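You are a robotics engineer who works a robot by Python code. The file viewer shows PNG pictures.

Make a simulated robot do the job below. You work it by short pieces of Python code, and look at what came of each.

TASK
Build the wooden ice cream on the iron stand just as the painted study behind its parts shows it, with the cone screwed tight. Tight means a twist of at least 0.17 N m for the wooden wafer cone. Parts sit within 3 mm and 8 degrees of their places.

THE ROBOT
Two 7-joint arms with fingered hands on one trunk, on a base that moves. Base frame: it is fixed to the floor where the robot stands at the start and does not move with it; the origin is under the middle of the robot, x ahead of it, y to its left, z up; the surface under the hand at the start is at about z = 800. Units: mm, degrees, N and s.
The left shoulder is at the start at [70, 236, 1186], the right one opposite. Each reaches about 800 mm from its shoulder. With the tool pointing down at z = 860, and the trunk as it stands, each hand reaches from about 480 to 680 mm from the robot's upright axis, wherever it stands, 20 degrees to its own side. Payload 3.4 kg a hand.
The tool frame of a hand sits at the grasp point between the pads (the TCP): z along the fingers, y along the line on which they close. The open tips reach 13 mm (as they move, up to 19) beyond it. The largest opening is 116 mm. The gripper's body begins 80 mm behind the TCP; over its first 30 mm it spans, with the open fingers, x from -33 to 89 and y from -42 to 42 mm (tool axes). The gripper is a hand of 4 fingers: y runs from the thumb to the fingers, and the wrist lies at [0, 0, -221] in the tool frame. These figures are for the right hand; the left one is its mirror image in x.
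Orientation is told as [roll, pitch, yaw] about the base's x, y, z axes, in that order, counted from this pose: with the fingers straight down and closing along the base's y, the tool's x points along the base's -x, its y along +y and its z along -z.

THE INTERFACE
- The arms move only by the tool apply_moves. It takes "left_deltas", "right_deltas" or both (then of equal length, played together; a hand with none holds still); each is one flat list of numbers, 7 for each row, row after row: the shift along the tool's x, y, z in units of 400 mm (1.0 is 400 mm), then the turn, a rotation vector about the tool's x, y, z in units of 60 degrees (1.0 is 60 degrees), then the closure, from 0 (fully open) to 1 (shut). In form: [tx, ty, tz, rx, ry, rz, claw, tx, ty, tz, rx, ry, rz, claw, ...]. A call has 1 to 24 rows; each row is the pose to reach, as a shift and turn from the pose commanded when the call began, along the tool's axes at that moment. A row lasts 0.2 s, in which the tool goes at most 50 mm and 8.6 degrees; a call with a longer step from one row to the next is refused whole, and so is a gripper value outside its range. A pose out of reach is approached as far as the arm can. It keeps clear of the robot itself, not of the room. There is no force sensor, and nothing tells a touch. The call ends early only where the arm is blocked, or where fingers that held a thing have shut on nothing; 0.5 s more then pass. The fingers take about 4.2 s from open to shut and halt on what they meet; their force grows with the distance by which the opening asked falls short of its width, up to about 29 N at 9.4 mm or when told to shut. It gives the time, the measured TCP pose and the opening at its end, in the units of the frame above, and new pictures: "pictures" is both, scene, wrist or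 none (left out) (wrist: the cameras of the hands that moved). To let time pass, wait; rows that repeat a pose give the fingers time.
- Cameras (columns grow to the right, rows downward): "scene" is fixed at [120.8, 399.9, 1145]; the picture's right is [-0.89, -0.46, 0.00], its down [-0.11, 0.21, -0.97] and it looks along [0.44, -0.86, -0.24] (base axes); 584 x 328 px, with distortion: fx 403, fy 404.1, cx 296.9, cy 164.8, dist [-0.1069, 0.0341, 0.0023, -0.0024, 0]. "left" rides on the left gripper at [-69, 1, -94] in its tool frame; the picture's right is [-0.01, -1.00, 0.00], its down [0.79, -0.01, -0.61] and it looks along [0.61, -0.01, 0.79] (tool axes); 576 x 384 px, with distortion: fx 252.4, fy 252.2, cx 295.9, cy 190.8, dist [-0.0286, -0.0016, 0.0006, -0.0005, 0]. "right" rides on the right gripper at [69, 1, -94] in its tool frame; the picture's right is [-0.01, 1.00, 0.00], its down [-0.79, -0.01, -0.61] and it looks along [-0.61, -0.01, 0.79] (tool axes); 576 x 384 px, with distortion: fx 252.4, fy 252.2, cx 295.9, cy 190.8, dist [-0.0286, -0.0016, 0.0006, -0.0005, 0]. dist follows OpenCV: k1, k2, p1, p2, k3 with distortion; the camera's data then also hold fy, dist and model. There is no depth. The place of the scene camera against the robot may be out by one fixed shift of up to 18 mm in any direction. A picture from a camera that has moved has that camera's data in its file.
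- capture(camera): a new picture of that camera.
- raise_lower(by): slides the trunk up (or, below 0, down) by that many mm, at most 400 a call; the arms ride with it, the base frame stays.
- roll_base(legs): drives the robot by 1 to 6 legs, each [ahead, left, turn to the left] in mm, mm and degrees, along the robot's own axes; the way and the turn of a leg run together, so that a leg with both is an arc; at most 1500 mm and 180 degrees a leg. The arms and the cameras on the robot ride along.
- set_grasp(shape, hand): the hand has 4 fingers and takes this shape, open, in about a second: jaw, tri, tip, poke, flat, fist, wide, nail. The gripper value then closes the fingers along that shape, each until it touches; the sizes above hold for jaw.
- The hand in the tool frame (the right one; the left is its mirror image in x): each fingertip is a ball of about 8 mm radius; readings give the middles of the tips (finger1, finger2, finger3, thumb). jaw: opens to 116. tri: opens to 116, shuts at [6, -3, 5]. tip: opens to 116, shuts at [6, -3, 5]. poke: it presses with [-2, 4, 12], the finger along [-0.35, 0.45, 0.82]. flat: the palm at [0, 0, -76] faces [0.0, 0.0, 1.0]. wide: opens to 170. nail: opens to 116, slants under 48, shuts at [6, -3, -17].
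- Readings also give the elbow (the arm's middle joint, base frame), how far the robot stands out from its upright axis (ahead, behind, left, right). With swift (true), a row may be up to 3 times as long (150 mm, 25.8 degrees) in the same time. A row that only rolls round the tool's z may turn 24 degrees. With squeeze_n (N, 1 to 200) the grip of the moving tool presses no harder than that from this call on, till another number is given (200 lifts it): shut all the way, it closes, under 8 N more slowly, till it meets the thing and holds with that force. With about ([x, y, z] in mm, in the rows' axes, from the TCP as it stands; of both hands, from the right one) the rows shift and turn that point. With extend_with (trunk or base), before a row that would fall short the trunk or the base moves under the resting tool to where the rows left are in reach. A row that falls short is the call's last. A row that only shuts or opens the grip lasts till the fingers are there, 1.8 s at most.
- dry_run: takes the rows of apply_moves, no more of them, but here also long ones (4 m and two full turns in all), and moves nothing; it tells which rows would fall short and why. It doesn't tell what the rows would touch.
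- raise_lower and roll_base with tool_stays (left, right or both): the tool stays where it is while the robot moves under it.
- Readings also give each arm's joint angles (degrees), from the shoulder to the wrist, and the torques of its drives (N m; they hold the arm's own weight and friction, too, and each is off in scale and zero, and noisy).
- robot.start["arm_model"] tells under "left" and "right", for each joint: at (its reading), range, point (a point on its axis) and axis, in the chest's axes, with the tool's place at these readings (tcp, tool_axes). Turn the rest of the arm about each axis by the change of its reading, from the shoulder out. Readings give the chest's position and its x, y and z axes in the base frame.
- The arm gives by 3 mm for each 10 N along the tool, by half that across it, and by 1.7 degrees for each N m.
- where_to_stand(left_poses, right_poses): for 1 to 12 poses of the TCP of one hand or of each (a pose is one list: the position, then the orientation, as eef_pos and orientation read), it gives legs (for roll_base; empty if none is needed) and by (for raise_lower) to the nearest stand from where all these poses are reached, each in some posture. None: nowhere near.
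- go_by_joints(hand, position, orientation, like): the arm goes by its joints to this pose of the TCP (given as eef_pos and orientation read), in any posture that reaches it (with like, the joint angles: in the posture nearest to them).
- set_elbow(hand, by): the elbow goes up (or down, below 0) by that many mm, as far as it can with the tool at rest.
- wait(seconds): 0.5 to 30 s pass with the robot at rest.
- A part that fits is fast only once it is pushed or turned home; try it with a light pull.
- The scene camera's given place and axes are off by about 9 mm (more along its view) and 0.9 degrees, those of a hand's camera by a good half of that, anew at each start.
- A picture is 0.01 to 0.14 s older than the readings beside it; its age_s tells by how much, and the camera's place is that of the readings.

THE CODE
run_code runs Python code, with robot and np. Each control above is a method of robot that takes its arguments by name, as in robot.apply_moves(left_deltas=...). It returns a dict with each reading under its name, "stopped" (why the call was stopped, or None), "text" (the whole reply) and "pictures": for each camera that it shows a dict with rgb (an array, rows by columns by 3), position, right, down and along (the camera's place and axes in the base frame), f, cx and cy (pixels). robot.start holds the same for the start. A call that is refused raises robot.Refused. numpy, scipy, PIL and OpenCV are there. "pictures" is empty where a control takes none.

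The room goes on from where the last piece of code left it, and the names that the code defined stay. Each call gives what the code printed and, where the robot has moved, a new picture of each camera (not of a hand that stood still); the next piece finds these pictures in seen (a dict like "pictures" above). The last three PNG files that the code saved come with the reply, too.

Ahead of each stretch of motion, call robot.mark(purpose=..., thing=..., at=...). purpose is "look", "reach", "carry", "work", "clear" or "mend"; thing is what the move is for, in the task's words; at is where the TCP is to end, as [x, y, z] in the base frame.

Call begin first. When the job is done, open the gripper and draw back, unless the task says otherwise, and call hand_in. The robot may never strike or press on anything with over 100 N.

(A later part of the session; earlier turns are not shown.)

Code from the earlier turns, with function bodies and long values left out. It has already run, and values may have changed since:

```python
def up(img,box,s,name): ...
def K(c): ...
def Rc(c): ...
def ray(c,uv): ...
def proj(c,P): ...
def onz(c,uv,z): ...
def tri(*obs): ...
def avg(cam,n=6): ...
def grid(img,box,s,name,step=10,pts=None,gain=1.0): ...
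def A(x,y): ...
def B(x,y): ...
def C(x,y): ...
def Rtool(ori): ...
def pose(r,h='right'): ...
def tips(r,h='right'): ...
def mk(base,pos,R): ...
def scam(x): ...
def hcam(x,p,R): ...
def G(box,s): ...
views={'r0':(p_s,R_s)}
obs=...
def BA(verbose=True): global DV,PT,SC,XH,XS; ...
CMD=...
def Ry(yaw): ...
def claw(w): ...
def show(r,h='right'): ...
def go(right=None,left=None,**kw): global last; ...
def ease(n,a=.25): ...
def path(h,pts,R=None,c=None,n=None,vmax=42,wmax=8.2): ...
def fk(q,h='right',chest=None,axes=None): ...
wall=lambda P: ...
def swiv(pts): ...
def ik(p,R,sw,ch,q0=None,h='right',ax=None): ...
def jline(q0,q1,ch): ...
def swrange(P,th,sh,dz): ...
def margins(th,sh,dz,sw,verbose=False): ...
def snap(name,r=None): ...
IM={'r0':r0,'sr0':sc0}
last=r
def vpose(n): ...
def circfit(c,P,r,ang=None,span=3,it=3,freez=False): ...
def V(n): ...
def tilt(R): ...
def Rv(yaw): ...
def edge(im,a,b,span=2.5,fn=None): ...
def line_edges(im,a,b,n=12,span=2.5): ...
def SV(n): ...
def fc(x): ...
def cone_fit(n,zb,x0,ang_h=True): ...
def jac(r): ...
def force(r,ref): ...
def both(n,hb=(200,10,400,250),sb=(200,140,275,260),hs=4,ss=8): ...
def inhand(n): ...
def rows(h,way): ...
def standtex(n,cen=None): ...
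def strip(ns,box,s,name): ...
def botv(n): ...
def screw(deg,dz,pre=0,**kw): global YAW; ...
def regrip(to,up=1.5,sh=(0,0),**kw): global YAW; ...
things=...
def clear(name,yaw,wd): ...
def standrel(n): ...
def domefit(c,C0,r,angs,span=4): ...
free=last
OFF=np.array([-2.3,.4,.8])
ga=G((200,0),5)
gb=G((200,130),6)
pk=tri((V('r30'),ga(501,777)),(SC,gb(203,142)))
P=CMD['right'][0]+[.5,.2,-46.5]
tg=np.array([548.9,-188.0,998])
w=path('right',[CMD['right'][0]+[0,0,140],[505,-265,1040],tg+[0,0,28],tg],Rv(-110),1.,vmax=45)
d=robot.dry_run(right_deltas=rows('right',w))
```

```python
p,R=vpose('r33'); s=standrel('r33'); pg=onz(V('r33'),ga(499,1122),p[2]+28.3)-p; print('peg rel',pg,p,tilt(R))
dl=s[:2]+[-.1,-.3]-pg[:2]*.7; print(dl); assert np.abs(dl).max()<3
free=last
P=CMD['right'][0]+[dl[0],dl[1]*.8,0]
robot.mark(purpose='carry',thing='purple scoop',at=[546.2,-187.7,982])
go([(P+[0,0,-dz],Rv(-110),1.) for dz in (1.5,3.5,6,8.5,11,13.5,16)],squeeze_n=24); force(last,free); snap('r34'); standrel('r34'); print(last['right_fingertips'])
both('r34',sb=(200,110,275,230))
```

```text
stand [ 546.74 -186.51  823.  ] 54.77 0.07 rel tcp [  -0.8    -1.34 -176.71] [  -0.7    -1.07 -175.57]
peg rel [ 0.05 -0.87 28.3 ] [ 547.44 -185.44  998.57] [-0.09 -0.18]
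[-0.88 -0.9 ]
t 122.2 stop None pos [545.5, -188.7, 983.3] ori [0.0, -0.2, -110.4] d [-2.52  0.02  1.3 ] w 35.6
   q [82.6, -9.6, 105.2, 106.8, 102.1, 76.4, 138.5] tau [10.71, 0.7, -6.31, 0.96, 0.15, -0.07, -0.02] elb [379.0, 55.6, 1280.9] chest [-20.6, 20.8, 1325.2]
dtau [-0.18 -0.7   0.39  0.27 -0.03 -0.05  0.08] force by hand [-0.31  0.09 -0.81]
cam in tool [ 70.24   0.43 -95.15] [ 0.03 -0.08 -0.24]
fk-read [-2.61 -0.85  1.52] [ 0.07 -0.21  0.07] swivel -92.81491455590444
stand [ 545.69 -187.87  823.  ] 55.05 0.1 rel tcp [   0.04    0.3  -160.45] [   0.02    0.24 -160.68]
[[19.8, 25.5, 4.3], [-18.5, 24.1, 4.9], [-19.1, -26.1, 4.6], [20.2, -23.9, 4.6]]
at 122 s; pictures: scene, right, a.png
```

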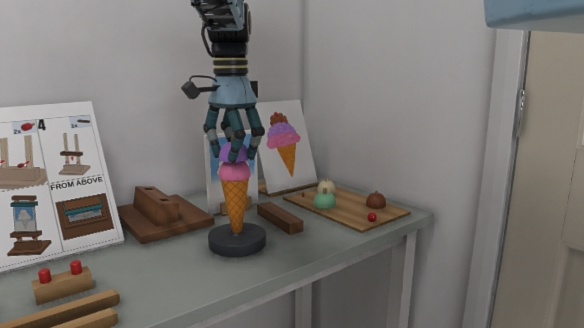

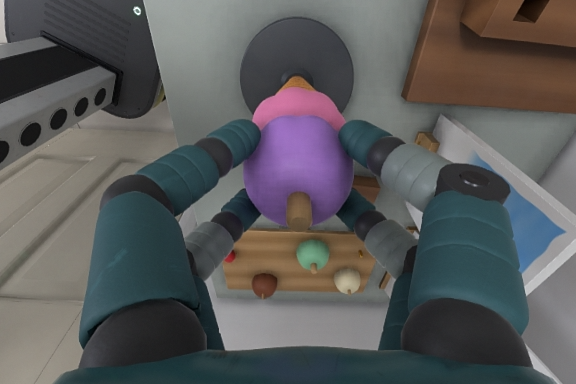

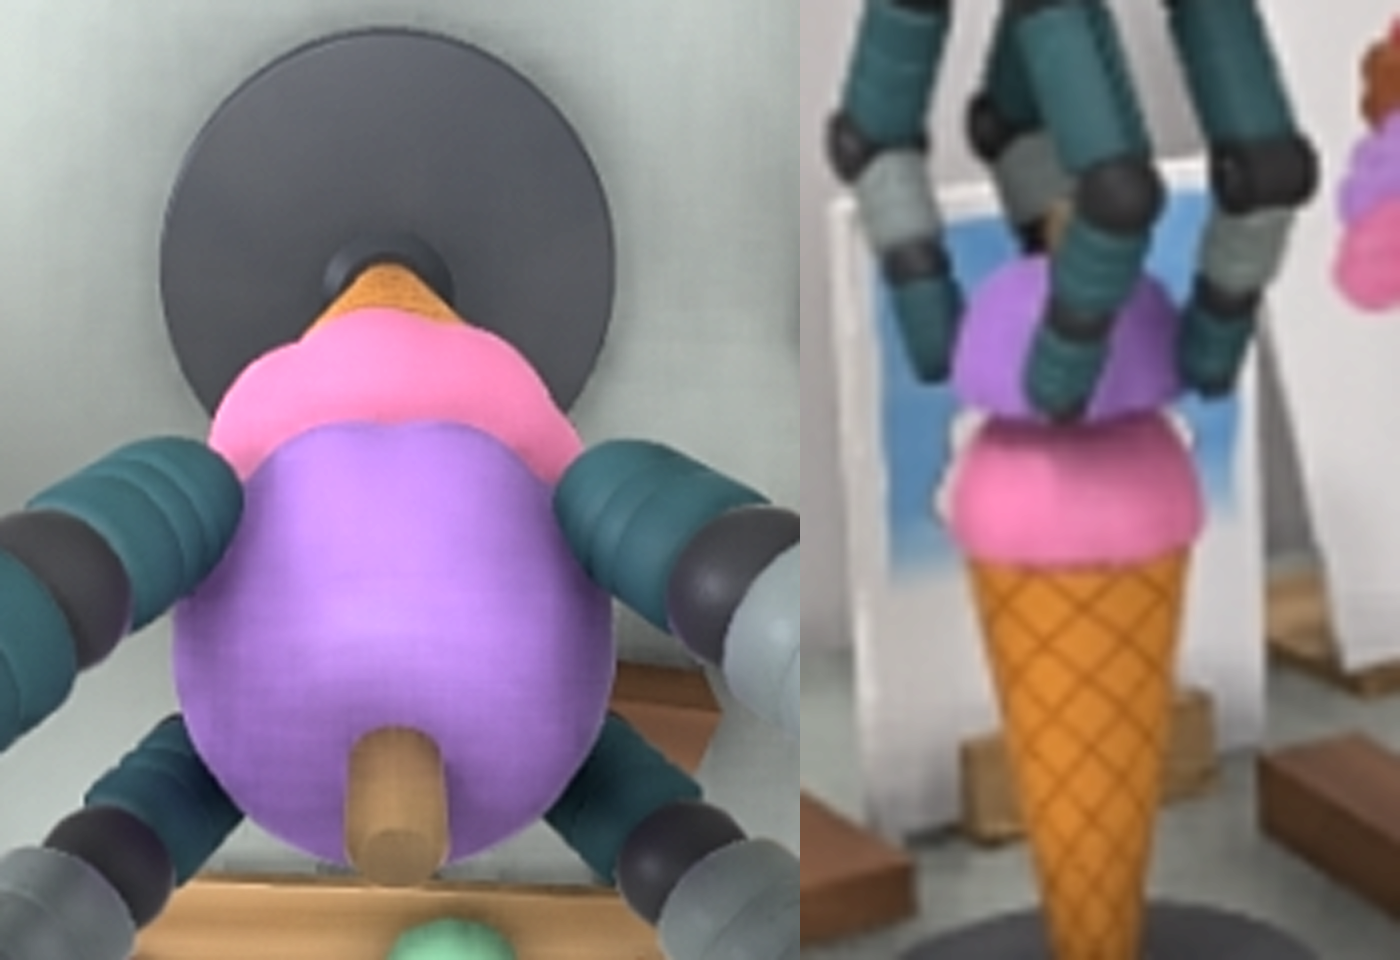

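```python
free=last
P=CMD['right'][0]+[.1,.5,0]
robot.mark(purpose='work',thing='purple scoop',at=[546,-187.8,979])
go([(P+[0,0,-dz],Rv(-110),1.) for dz in (2.5,5,7.5,10,12)]); F=force(last,free); snap('r35'); standrel('r35'); print(last['right_fingertips'])
zs=vpose('r35')[0][2]; print('seat',zs)
both('r35',sb=(200,110,275,230))
if F[2]<-16 and zs<980.5:
    P=CMD['right'][0].copy(); up=-F[2]*.40+2.0
    go([(P+[0,0,up*k],Rv(-110),1.) for k in (.4,.75,1)]); force(last,free); snap('r36'); standrel('r36')
    strip(['sr34','sr35','sr36'],(208,130,258,190),9,'b.png')
```

```text
t 123.6 stop None pos [545.9, -188.5, 979.8] ori [0.3, -0.3, -110.3] d [-2.22 -0.28  9.8 ] w 36.2
   q [82.1, -9.5, 105.7, 106.0, 102.7, 75.6, 138.9] tau [5.34, -0.23, 1.42, -0.11, -0.13, 0.53, -0.04] elb [377.6, 56.4, 1277.8] chest [-23.2, 21.8, 1325.7]
dtau [-5.37 -0.93  7.73 -1.07 -0.28  0.6  -0.02] force by hand [ -2.2    1.56 -21.49]
cam in tool [ 69.38   0.02 -94.27] [-0.12 -0.08 -0.07]
fk-read [-2.21  0.49  1.58] [ 0.06 -0.34  0.02] swivel -92.82864459311625
stand [ 546.22 -188.86  823.  ] 55.01 0.08 rel tcp [   0.48   -0.6  -156.69] [   0.48   -0.62 -156.74]
[[19.8, 25.5, 4.3], [-18.5, 24.1, 4.9], [-19.4, -24.7, 3.8], [19.8, -23.3, 3.1]]
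seat 979.7365296071448
t 124.5 stop None pos [545.3, -187.3, 981.1] ori [0.0, -0.3, -110.3] d [-2.82  0.92  0.5 ] w 36.2
   q [82.4, -9.8, 105.5, 106.6, 102.3, 76.0, 138.7] tau [11.96, 0.72, -6.71, 0.97, 0.11, 0.14, -0.11] elb [377.2, 55.2, 1280.6] chest [-19.8, 20.4, 1325.0]
dtau [ 1.25  0.02 -0.4   0.01 -0.04  0.21 -0.09] force by hand [-0.51  0.96  2.83]
cam in tool [ 70.29   1.97 -94.07] [-0.12 -0.07 -0.12]
fk-read [-1.46 -1.14  0.66] [ 0.08 -0.23  0.07] swivel -92.89729146304742
stand [ 546.36 -187.64  823.  ] 55.06 0.06 rel tcp [   0.17   -0.61 -157.66] [   0.14   -0.68 -157.93]
at 125 s; pictures: scene, a.png, b.png
```

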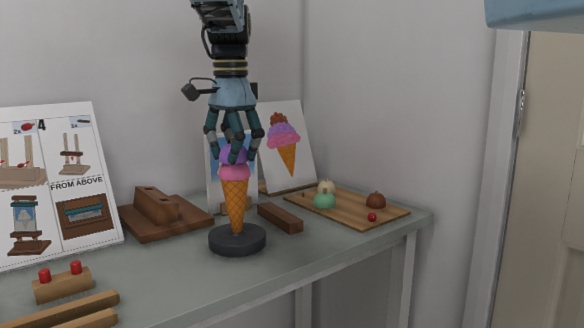

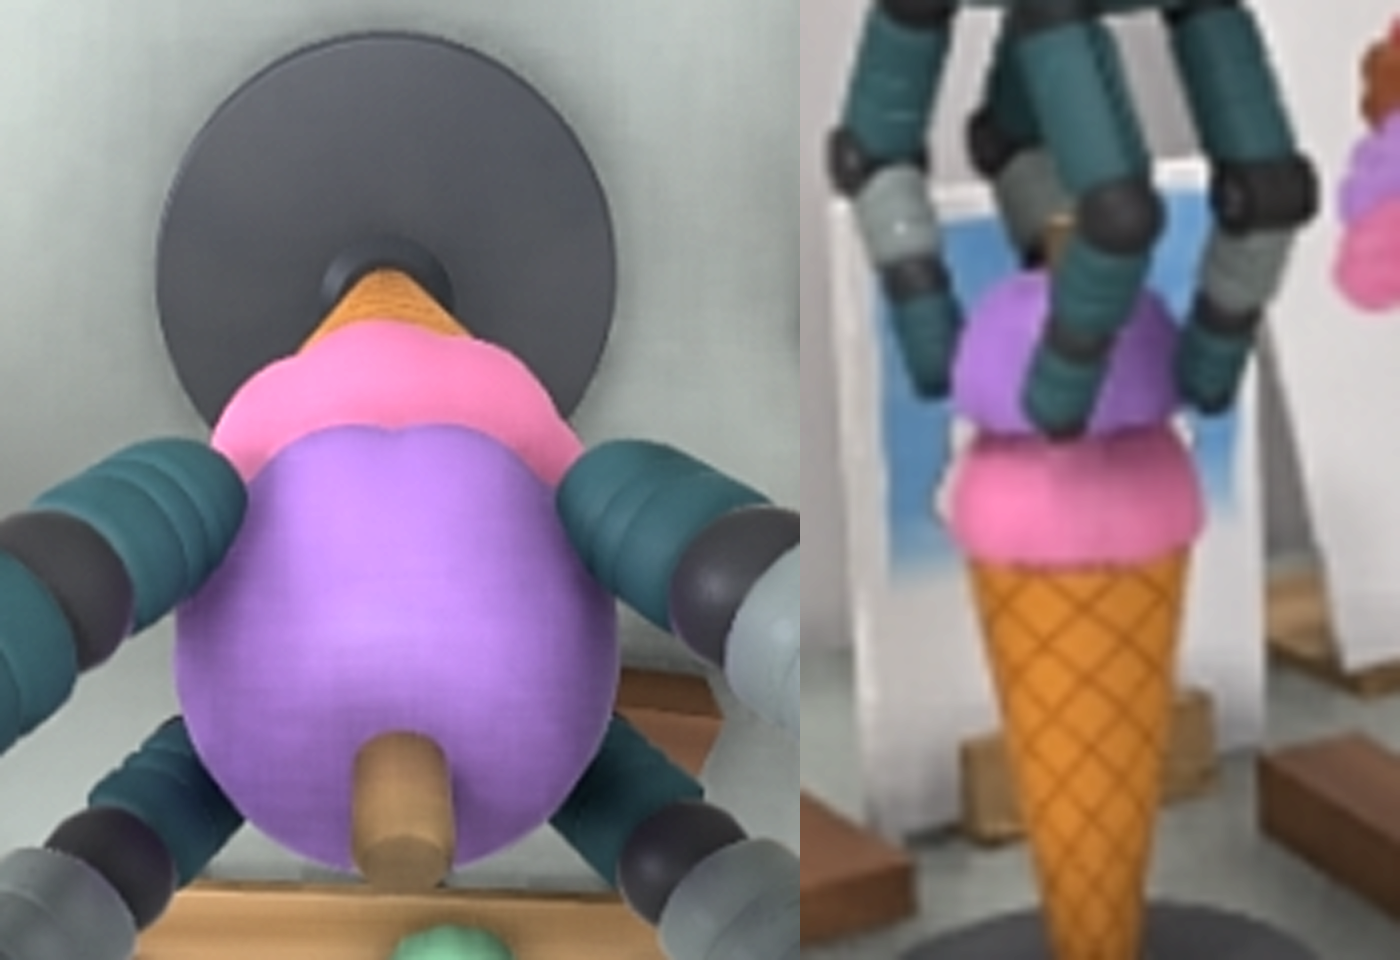

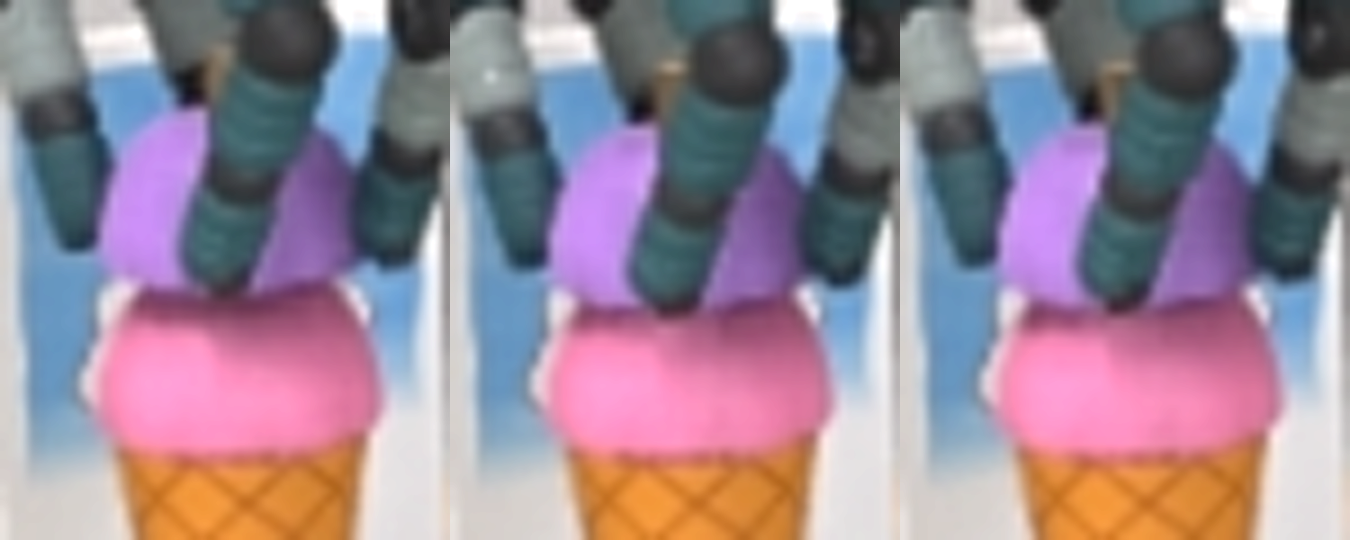

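```python
del things['purple']; print(clear('brown',-110,54))
P=CMD['right'][0]+[0,0,-1.5]
robot.mark(purpose='clear',thing='purple scoop',at=[546,-187.6,1032])
go([(P,Rv(-110),1.),(P,Rv(-110),claw(54))]+path('right',[P+[0,0,52]],Rv(-110),claw(54),n=4)); snap('r37'); standrel('r37')
OFF=np.array([-2.3,.5,.7])
w=path('right',[np.array([500,-275,1040])-OFF,np.array([369,-490,950])-OFF,np.array([365.9,-497.8,866])-OFF],Rv(-110),claw(54))
d=robot.dry_run(right_deltas=rows('right',w+[(np.array([365.9,-497.8,820])-OFF,Rv(-110),0)])); print(d['text'],len(w))
if 'every row' in d['text']:
    robot.mark(purpose='reach',thing='brown scoop',at=[365.9,-497.8,822.5])
    go(w); snap('r38')
    grid(IM['r38']['rgb'],(160,0,440,240),5,'a.png',10,gain=1.7,pts=proj(V('r38'),[PT['brownpeg'],PT['cherry']]))
    grid(IM['sr38']['rgb'],(200,120,410,260),6,'b.png',10,pts=proj(SC,tips(last)),gain=1.5)
    grid(IM['r37']['rgb'],(200,0,400,200),5,'c.png',10,gain=1.5)
    print(vpose('r38')[0])
```

```text
47.2
t 127.1 stop None pos [545.6, -187.1, 1031.6] ori [0.1, -0.3, -110.2] d [-2.52  1.12  0.5 ] w 54.6
   q [87.1, -11.0, 100.4, 110.2, 96.6, 80.6, 138.0] tau [11.46, 0.97, -6.89, 0.38, 0.04, 0.09, -0.04] elb [378.3, 61.5, 1307.1] chest [-19.8, 20.7, 1325.3]
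cam in tool [ 68.72   1.76 -94.16] [ 0.06 -0.01  0.02]
fk-read [-2.85 -1.66  1.27] [ 0.25 -0.13 -0.01] swivel -93.25804921123805
stand [ 546.7  -187.74  823.  ] 55.0 0.1 rel tcp [   0.65   -0.34 -208.47] [   0.65   -0.34 -208.47]
every row is in reach
right fingertips at the last pose, as now bent (base frame): [[405.0, -492.0, 817.0], [393.0, -528.0, 817.0], [326.0, -504.0, 817.0], [339.0, -468.0, 817.0]] 14
t 130.6 stop None pos [366.4, -497.2, 867.0] ori [0.0, -0.2, -110.3] d [-1.8  1.1  1.7] w 54.6
   q [55.5, 49.4, 138.1, 80.1, 109.6, 67.2, 95.2] tau [2.23, 6.76, -6.29, 1.67, 0.14, -0.03, -0.09] elb [406.2, -224.2, 1218.2] chest [-20.4, 19.4, 1324.7]
cam in tool [ 68.98   0.59 -94.14] [ 0.   0.  -0.1]
fk-read [-3.25 -1.12  0.02] [ 0.08 -0.2   0.06] swivel -89.58452780101628
[ 366.4  -497.18  866.85]
at 131 s; pictures: scene, right, a.png, b.png, c.png
```

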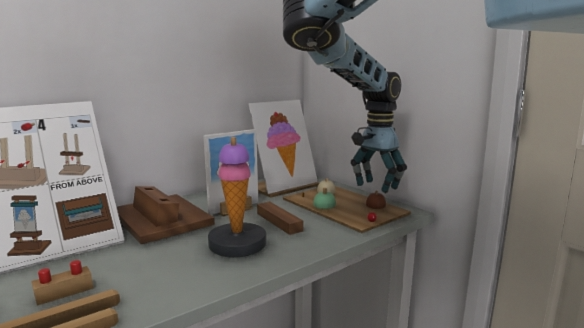

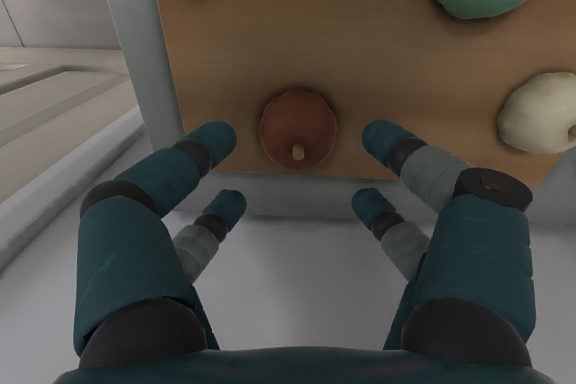

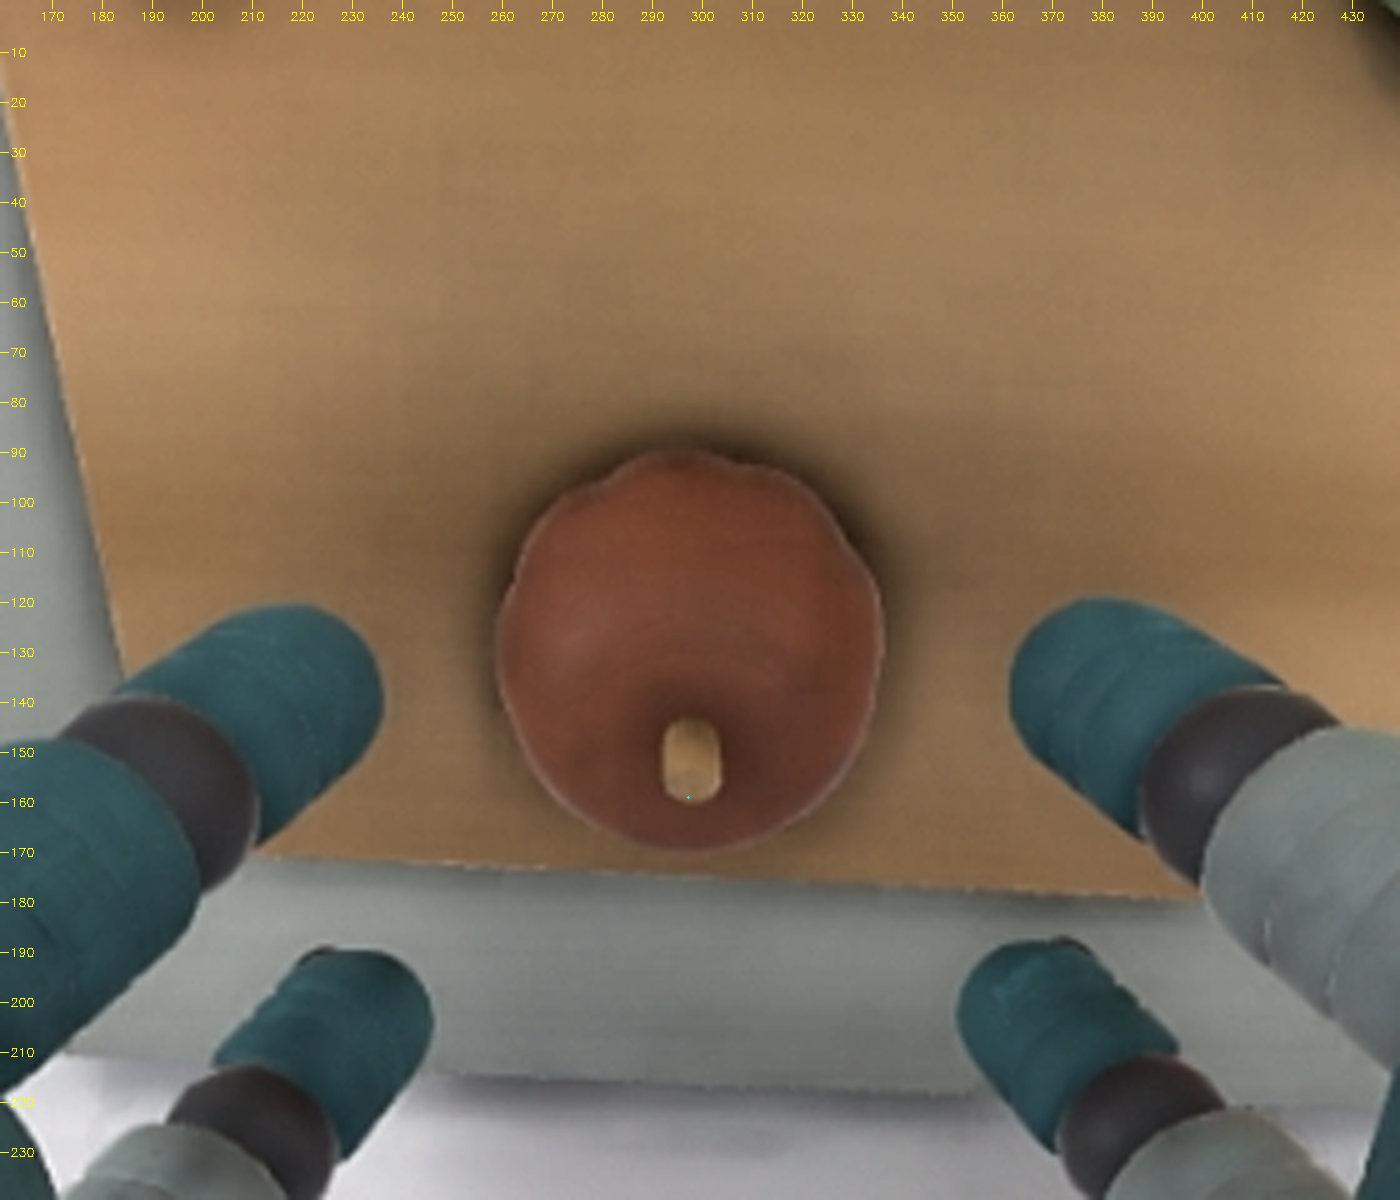

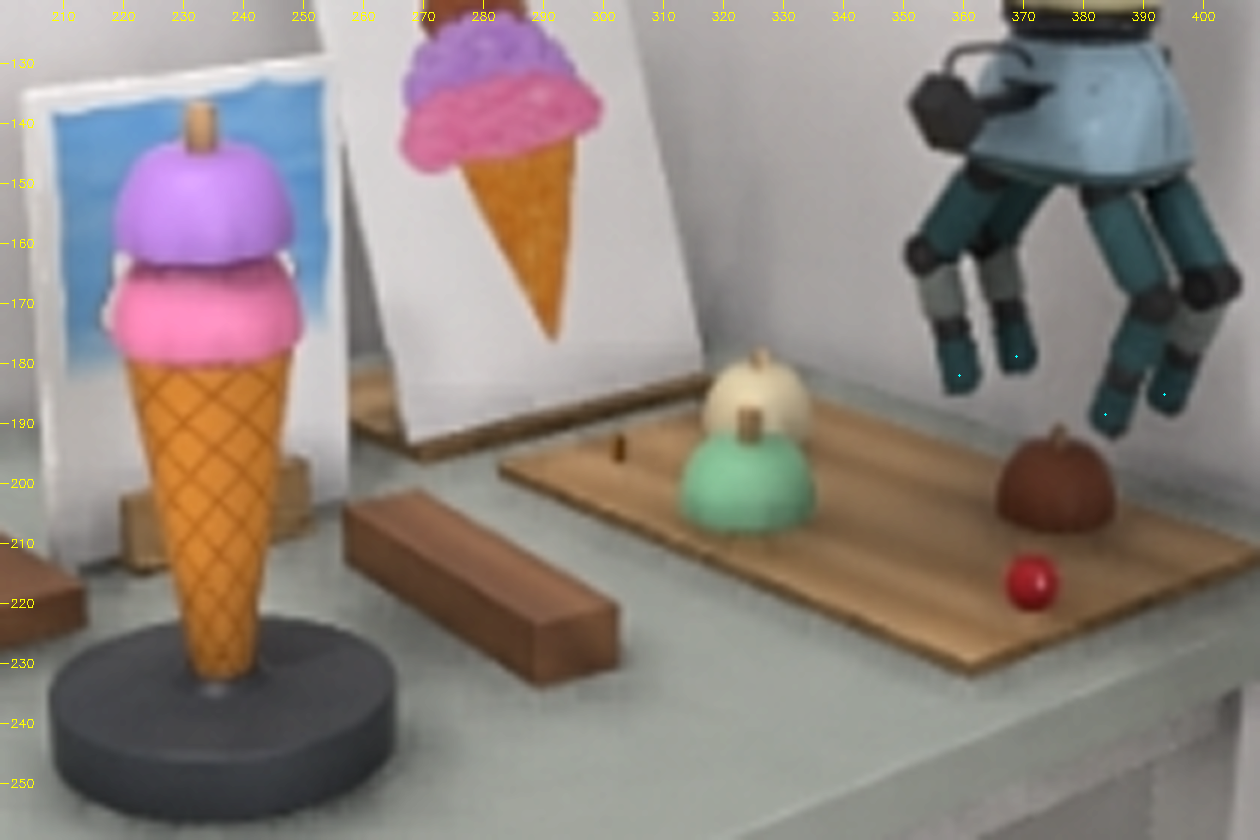

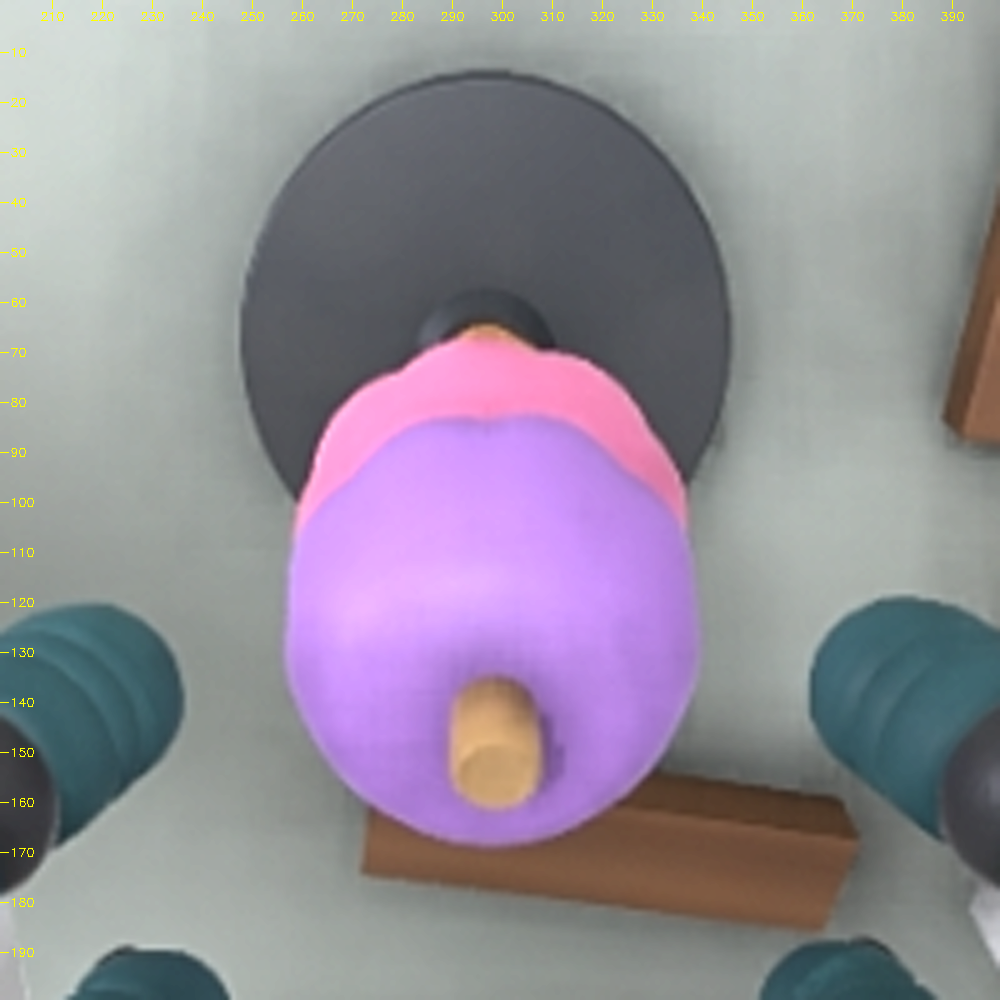

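```python
for n in ('r31','r38','r22'): views[n]=vpose(n)
g31=G((160,20),5); g38=G((160,0),5); g22=G((180,0),5)
obs['brownpeg'].update(r31=g31(738,1100),r38=g38(692,781)); obs['purppeg']['r31']=g31(695,695); obs['tray2']['r31']=g31(355,1106); obs['creampeg']['r22']=g22(768,1160)
BA(False); print(XH,XS,{n:PT[n] for n in ('brownpeg','purppeg','tray1','tray2','cherry')}, DV['r38']['position']-hcam(XH,*views['r38'])['position'])
ga=G((200,0),5); gb=G((200,120),6)
pk=tri((V('r37'),ga(497,776)),(SC,gb(201,104))); print('purple peg',pk,'rel',pk[0]-vpose('r37')[0])
for z in (810,813): print(circfit(V('r38'),[366,-497,z],25,ang=70+np.arange(-85,85,4)))
grid(IM['r23']['rgb'],(0,20,90,90),10,'a.png',5,gain=1.5)
grid(IM['sr38']['rgb'],(360,207,385,227),30,'b.png',5,gain=1.6)
grid(IM['r18']['rgb'],(305,280,345,312),20,'c.png',5,gain=1.6)
```

```text
[-1.77 -1.4  -2.21 -0.14 -0.39  0.06] [  4.08 -11.18  -7.66   0.5    0.38  -0.3 ] {'brownpeg': array([ 366.06, -497.4 ,  846.4 ]), 'purppeg': array([ 395.6 , -435.01,  851.33]), 'tray1': array([ 351.08, -348.45,  806.41]), 'tray2': array([ 282.57, -501.89,  806.81]), 'cherry': array([ 346.94, -402.5 ,  816.81])} [-0.53 -0.4   0.29]
purple peg (array([ 546.21, -188.7 , 1007.8 ]), array([0.4, 0.4])) rel [  0.15  -1.3  -23.67]
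(array([ 365.75, -498.7 ,  810.  ]), np.float64(24.79), np.float64(0.24))
(array([ 366.2 , -497.44,  813.  ]), np.float64(24.31), np.float64(0.23))
at 131 s; pictures: a.png, b.png, c.png
```

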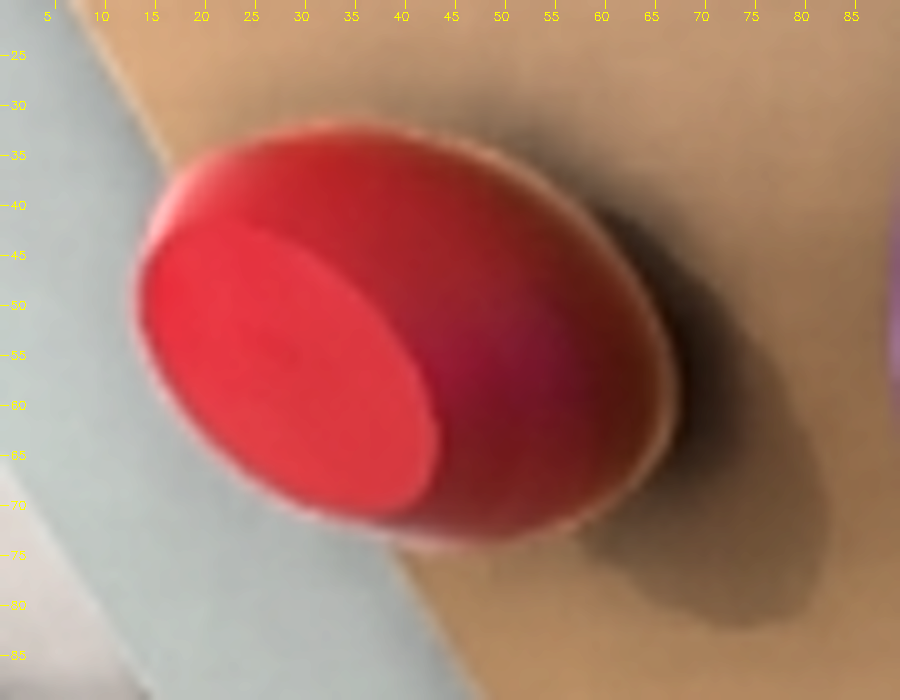

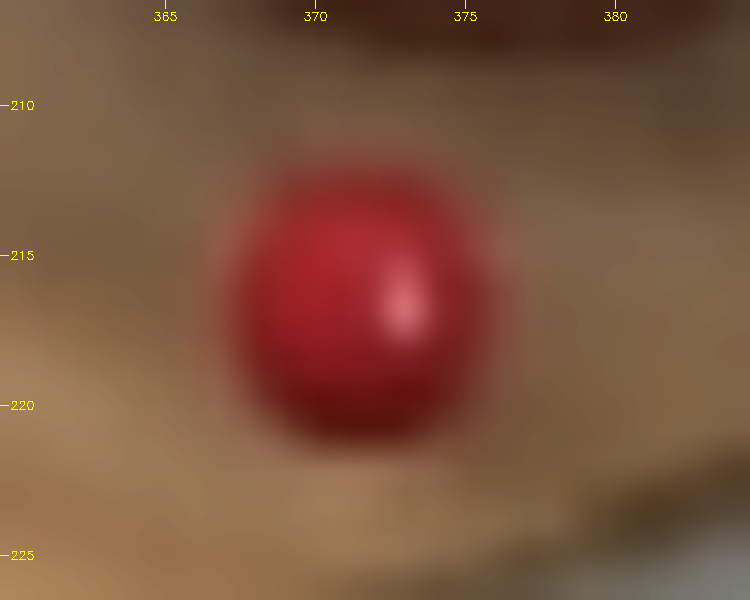

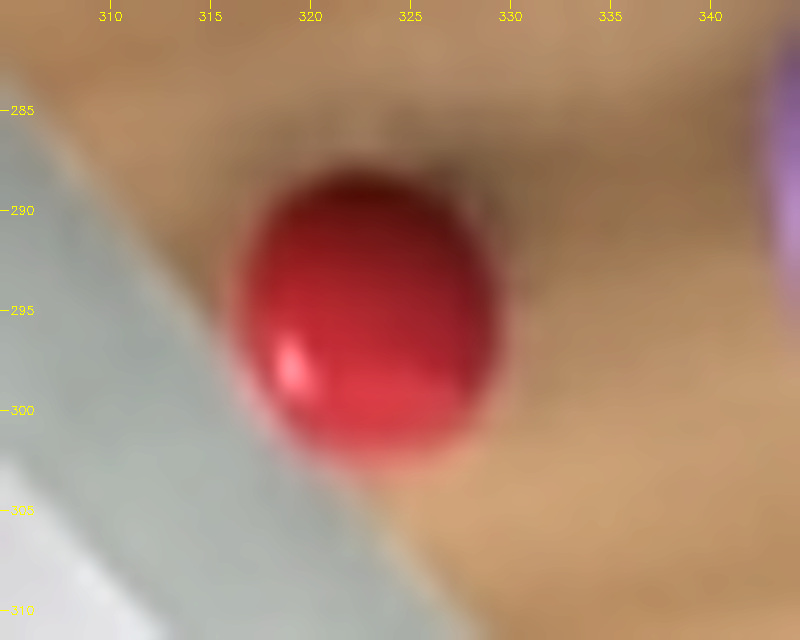

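```python
P=CMD['right'][0]+[0,.1,-43.6]
w=path('right',[P],Rv(-110),claw(50),n=5); w+=[(P,w[-1][1],1.)]
robot.mark(purpose='reach',thing='brown scoop',at=[366,-497.4,823])
go(w,squeeze_n=14); snap('r39'); print(last['right_fingertips'],vpose('r39')[0])
assert 18<last['right_grip_width']<42
TL=np.array([.15,.05])
tg=np.array([548.3,-189.0,1027.5])
w=path('right',[CMD['right'][0]+[0,0,150],[495,-275,1070],tg+[0,0,28],tg],Rv(-100),1.,vmax=45)
d=robot.dry_run(right_deltas=rows('right',w)); print(d['text'],len(w))
if 'every row' in d['text']:
    robot.mark(purpose='carry',thing='brown scoop',at=[546.2,-188.2,1009])
    go(w); snap('r40'); print(last['right_fingertips'])
    grid(IM['r40']['rgb'],(200,0,400,260),5,'a.png',10,gain=1.5)
    grid(IM['sr40']['rgb'],(195,95,270,175),14,'b.png',5,pts=proj(SC,tips(last)),gain=1.5)
    grid(IM['r39']['rgb'],(200,0,400,260),5,'c.png',10,gain=1.5)
```

```text
t 133.6 stop None pos [363.9, -497.6, 822.9] ori [0.0, -0.2, -110.3] d [-4.3  0.6  1.2] w 28.6
   q [44.5, 47.0, 145.6, 71.6, 114.3, 64.8, 99.1] tau [1.62, 8.71, -5.48, 1.77, 0.12, 0.05, -0.07] elb [387.3, -223.4, 1184.4] chest [-20.4, 19.5, 1325.2]
cam in tool [ 70.62   2.44 -94.35] [-0.06 -0.05 -0.14]
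fk-read [-0.94  0.18  0.31] [ 0.08 -0.11  0.12] swivel -84.94434295842309
[[19.1, 21.3, 4.7], [-19.4, 20.2, 3.6], [-20.0, -21.2, 4.5], [19.8, -19.1, 3.1]] [ 365.08 -497.17  822.87]
every row is in reach
right fingertips at the last pose, as now bent (base frame): [[570.0, -173.0, 1025.0], [563.0, -211.0, 1024.0], [522.0, -203.0, 1024.0], [531.0, -165.0, 1025.0]] 16
t 137.4 stop None pos [546.4, -188.5, 1027.5] ori [-0.2, -0.1, -100.1] d [-1.9  0.5  0. ] w 29.2
   q [78.6, -11.6, 94.2, 109.7, 102.7, 87.7, 129.2] tau [11.28, 1.78, -6.56, 1.36, 0.19, 0.09, -0.11] elb [374.0, 60.7, 1271.0] chest [-18.9, 21.8, 1325.3]
cam in tool [ 68.94  -1.26 -94.42] [-0.   -0.09 -0.08]
fk-read [-2.23 -0.45  1.94] [ 0.05 -0.21 -0.08] swivel -83.73300000616052
[[19.1, 21.3, 4.7], [-19.4, 20.2, 3.6], [-20.0, -21.2, 4.5], [19.9, -19.8, 4.2]]
at 137 s; pictures: scene, right, a.png, b.png, c.png
```

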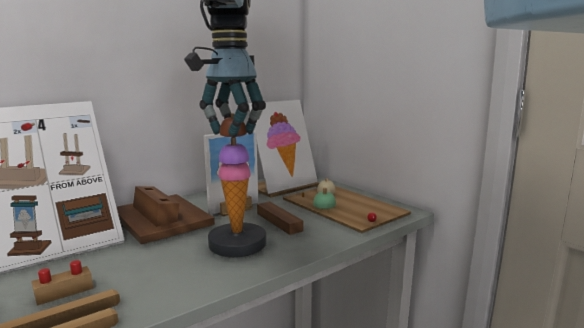

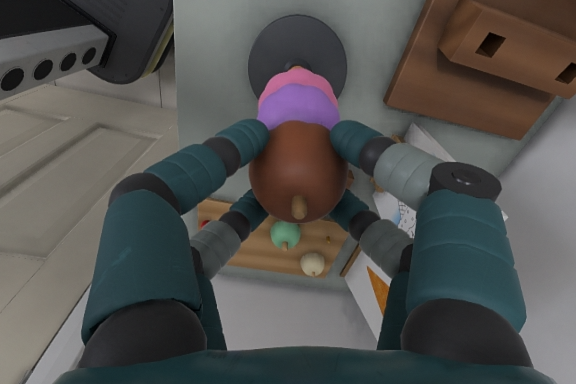

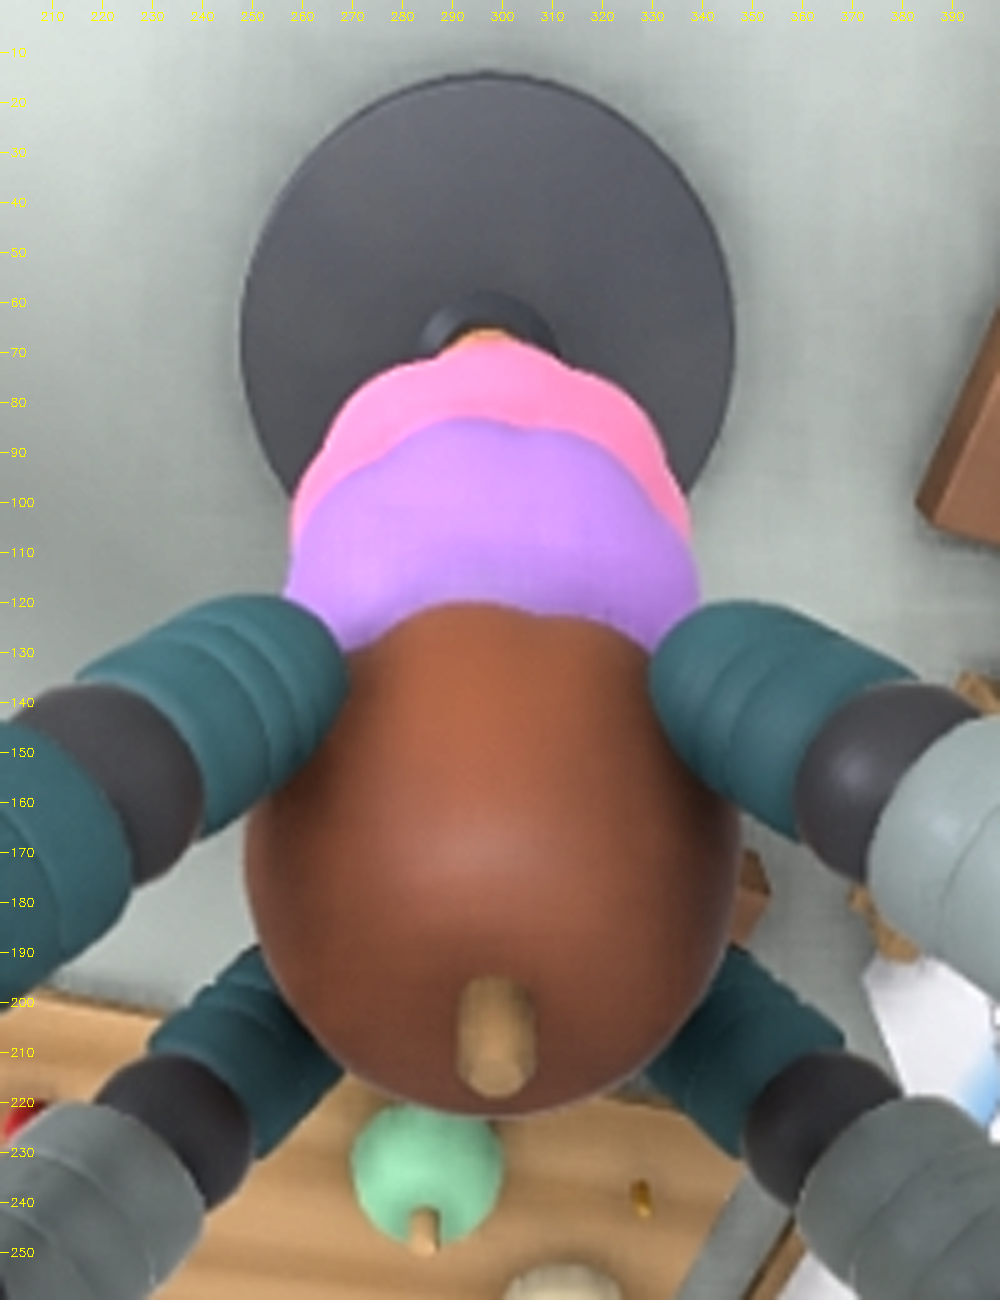

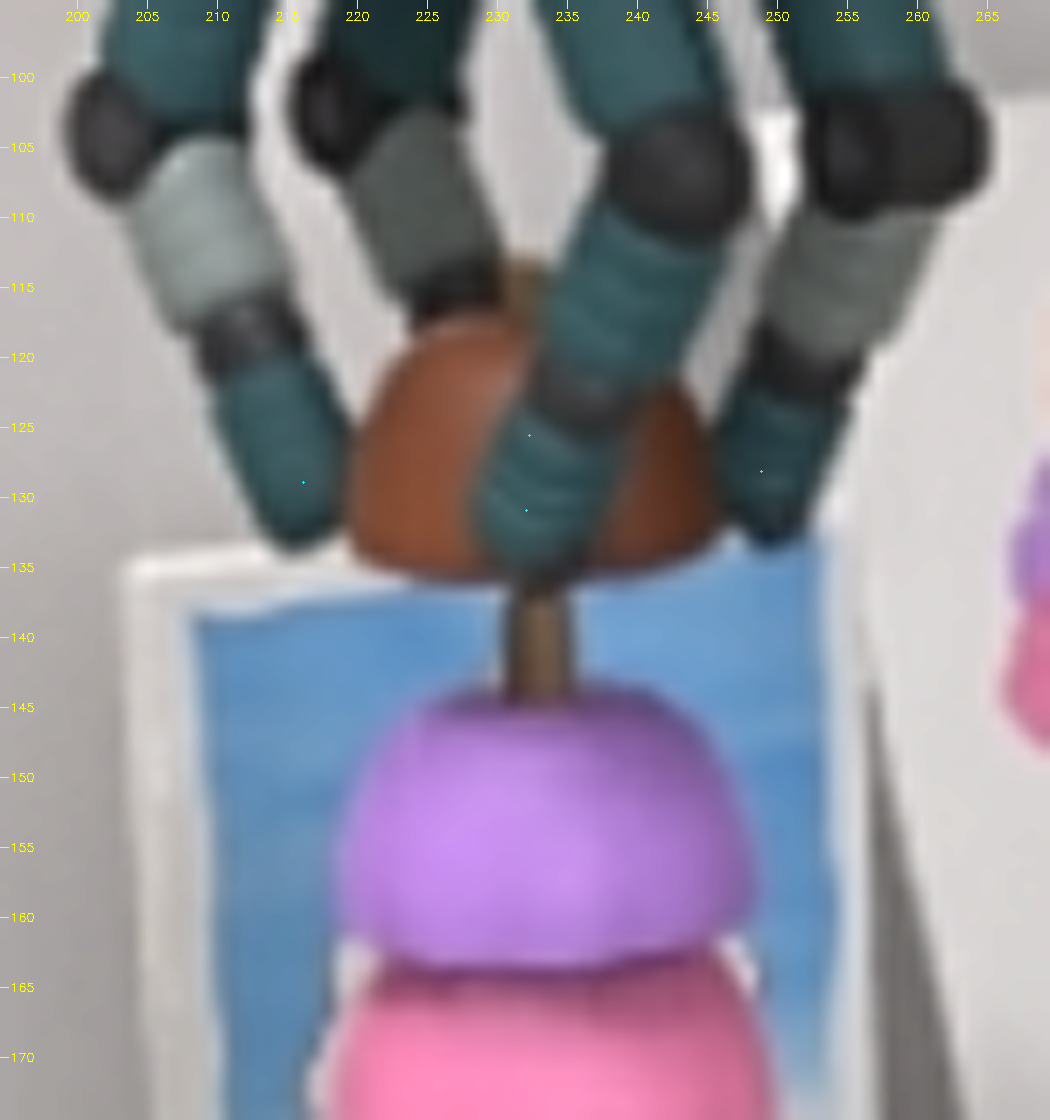

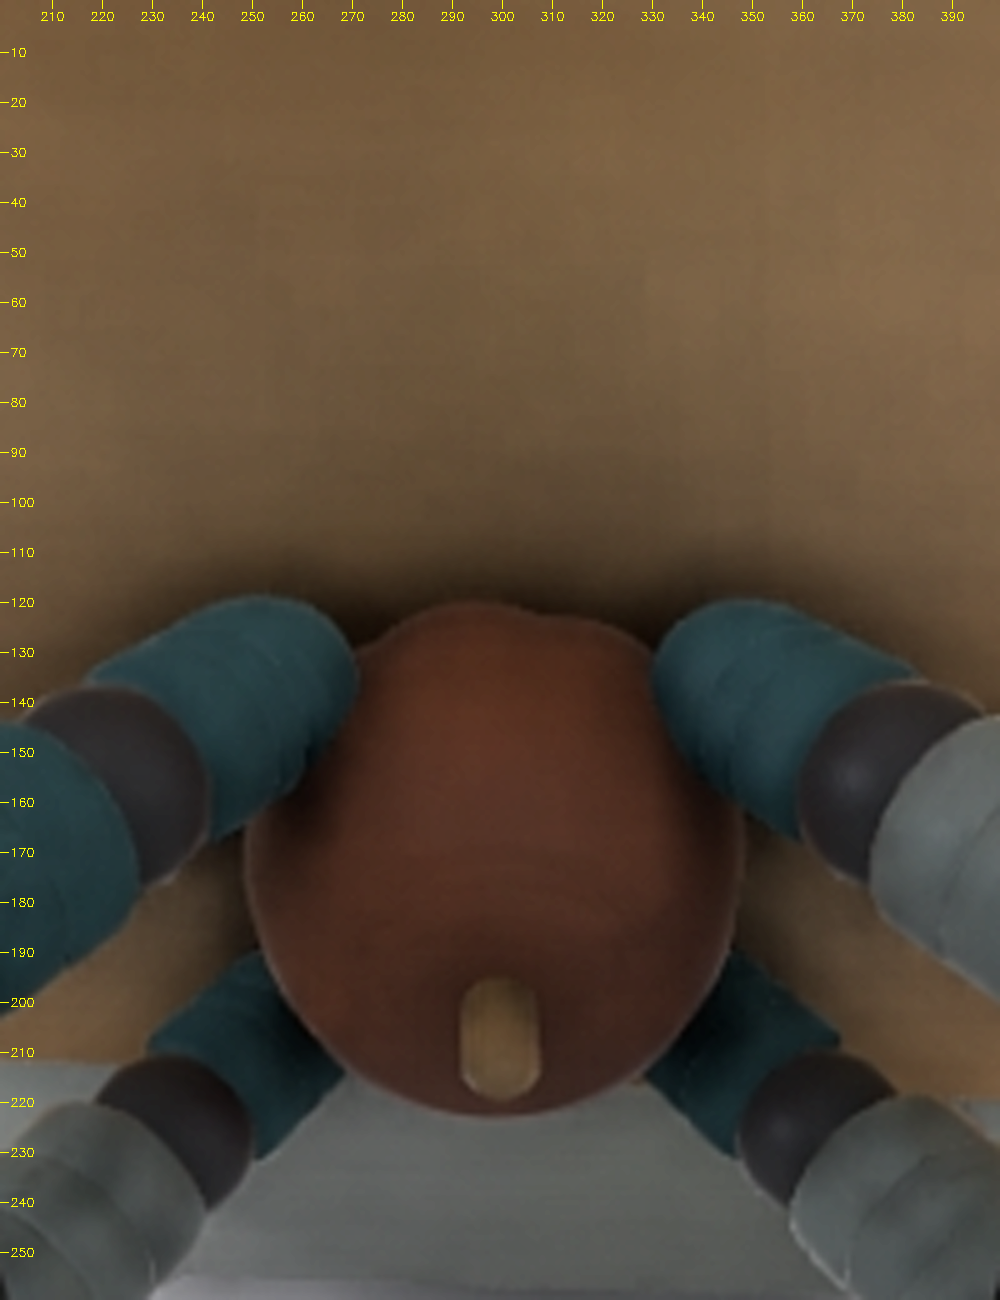

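```python
p,R=vpose('r40'); s=standrel('r40'); pg=onz(V('r40'),ga(498,1077),p[2]+23.7)-p; print('peg rel',pg,p,tilt(R))
dl=s[:2]+[-.2,-.5]-pg[:2]*.6; print(dl); assert np.abs(dl).max()<2.5
free=last
P=CMD['right'][0]+[dl[0],dl[1]+.2,0]
robot.mark(purpose='carry',thing='brown scoop',at=[546.2,-188.2,1012])
go([(P+[0,0,-dz],Rv(-100),1.) for dz in (1.5,3.5,6,8.5,11,13.5,15.5)],squeeze_n=24); force(last,free); snap('r41'); standrel('r41'); print(last['right_fingertips'])
both('r41',sb=(195,95,270,215))
```

```text
stand [ 545.72 -187.9   823.  ] 54.87 0.08 rel tcp [   0.21    0.32 -205.23] [   0.24    0.48 -204.52]
peg rel [ 0.24 -0.69 23.7 ] [ 545.48 -188.38 1027.52] [-0.22 -0.08]
[-0.11  0.32]
t 139.5 stop None pos [545.5, -188.2, 1013.0] ori [-0.2, -0.1, -100.1] d [-2.69  0.28  1.  ] w 29.3
   q [77.4, -11.6, 95.8, 108.7, 104.4, 86.2, 129.7] tau [11.16, 1.6, -6.74, 1.38, 0.12, 0.05, -0.08] elb [372.2, 59.9, 1262.8] chest [-18.9, 21.8, 1325.3]
dtau [-0.12 -0.18 -0.18  0.02 -0.07 -0.04  0.03] force by hand [-0.09 -0.13  0.31]
cam in tool [ 70.26   1.55 -94.33] [ 0.01 -0.03  0.03]
fk-read [-0.54  0.73  1.22] [ 0.08 -0.21 -0.02] swivel -83.75745968302189
stand [ 545.87 -188.05  823.  ] 54.98 0.11 rel tcp [  -0.18   -0.44 -190.06] [  -0.18   -0.41 -189.95]
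[[19.1, 21.3, 4.7], [-19.4, 20.2, 3.6], [-20.0, -21.2, 4.5], [18.9, -20.4, 3.2]]
at 139 s; pictures: scene, right, a.png
```

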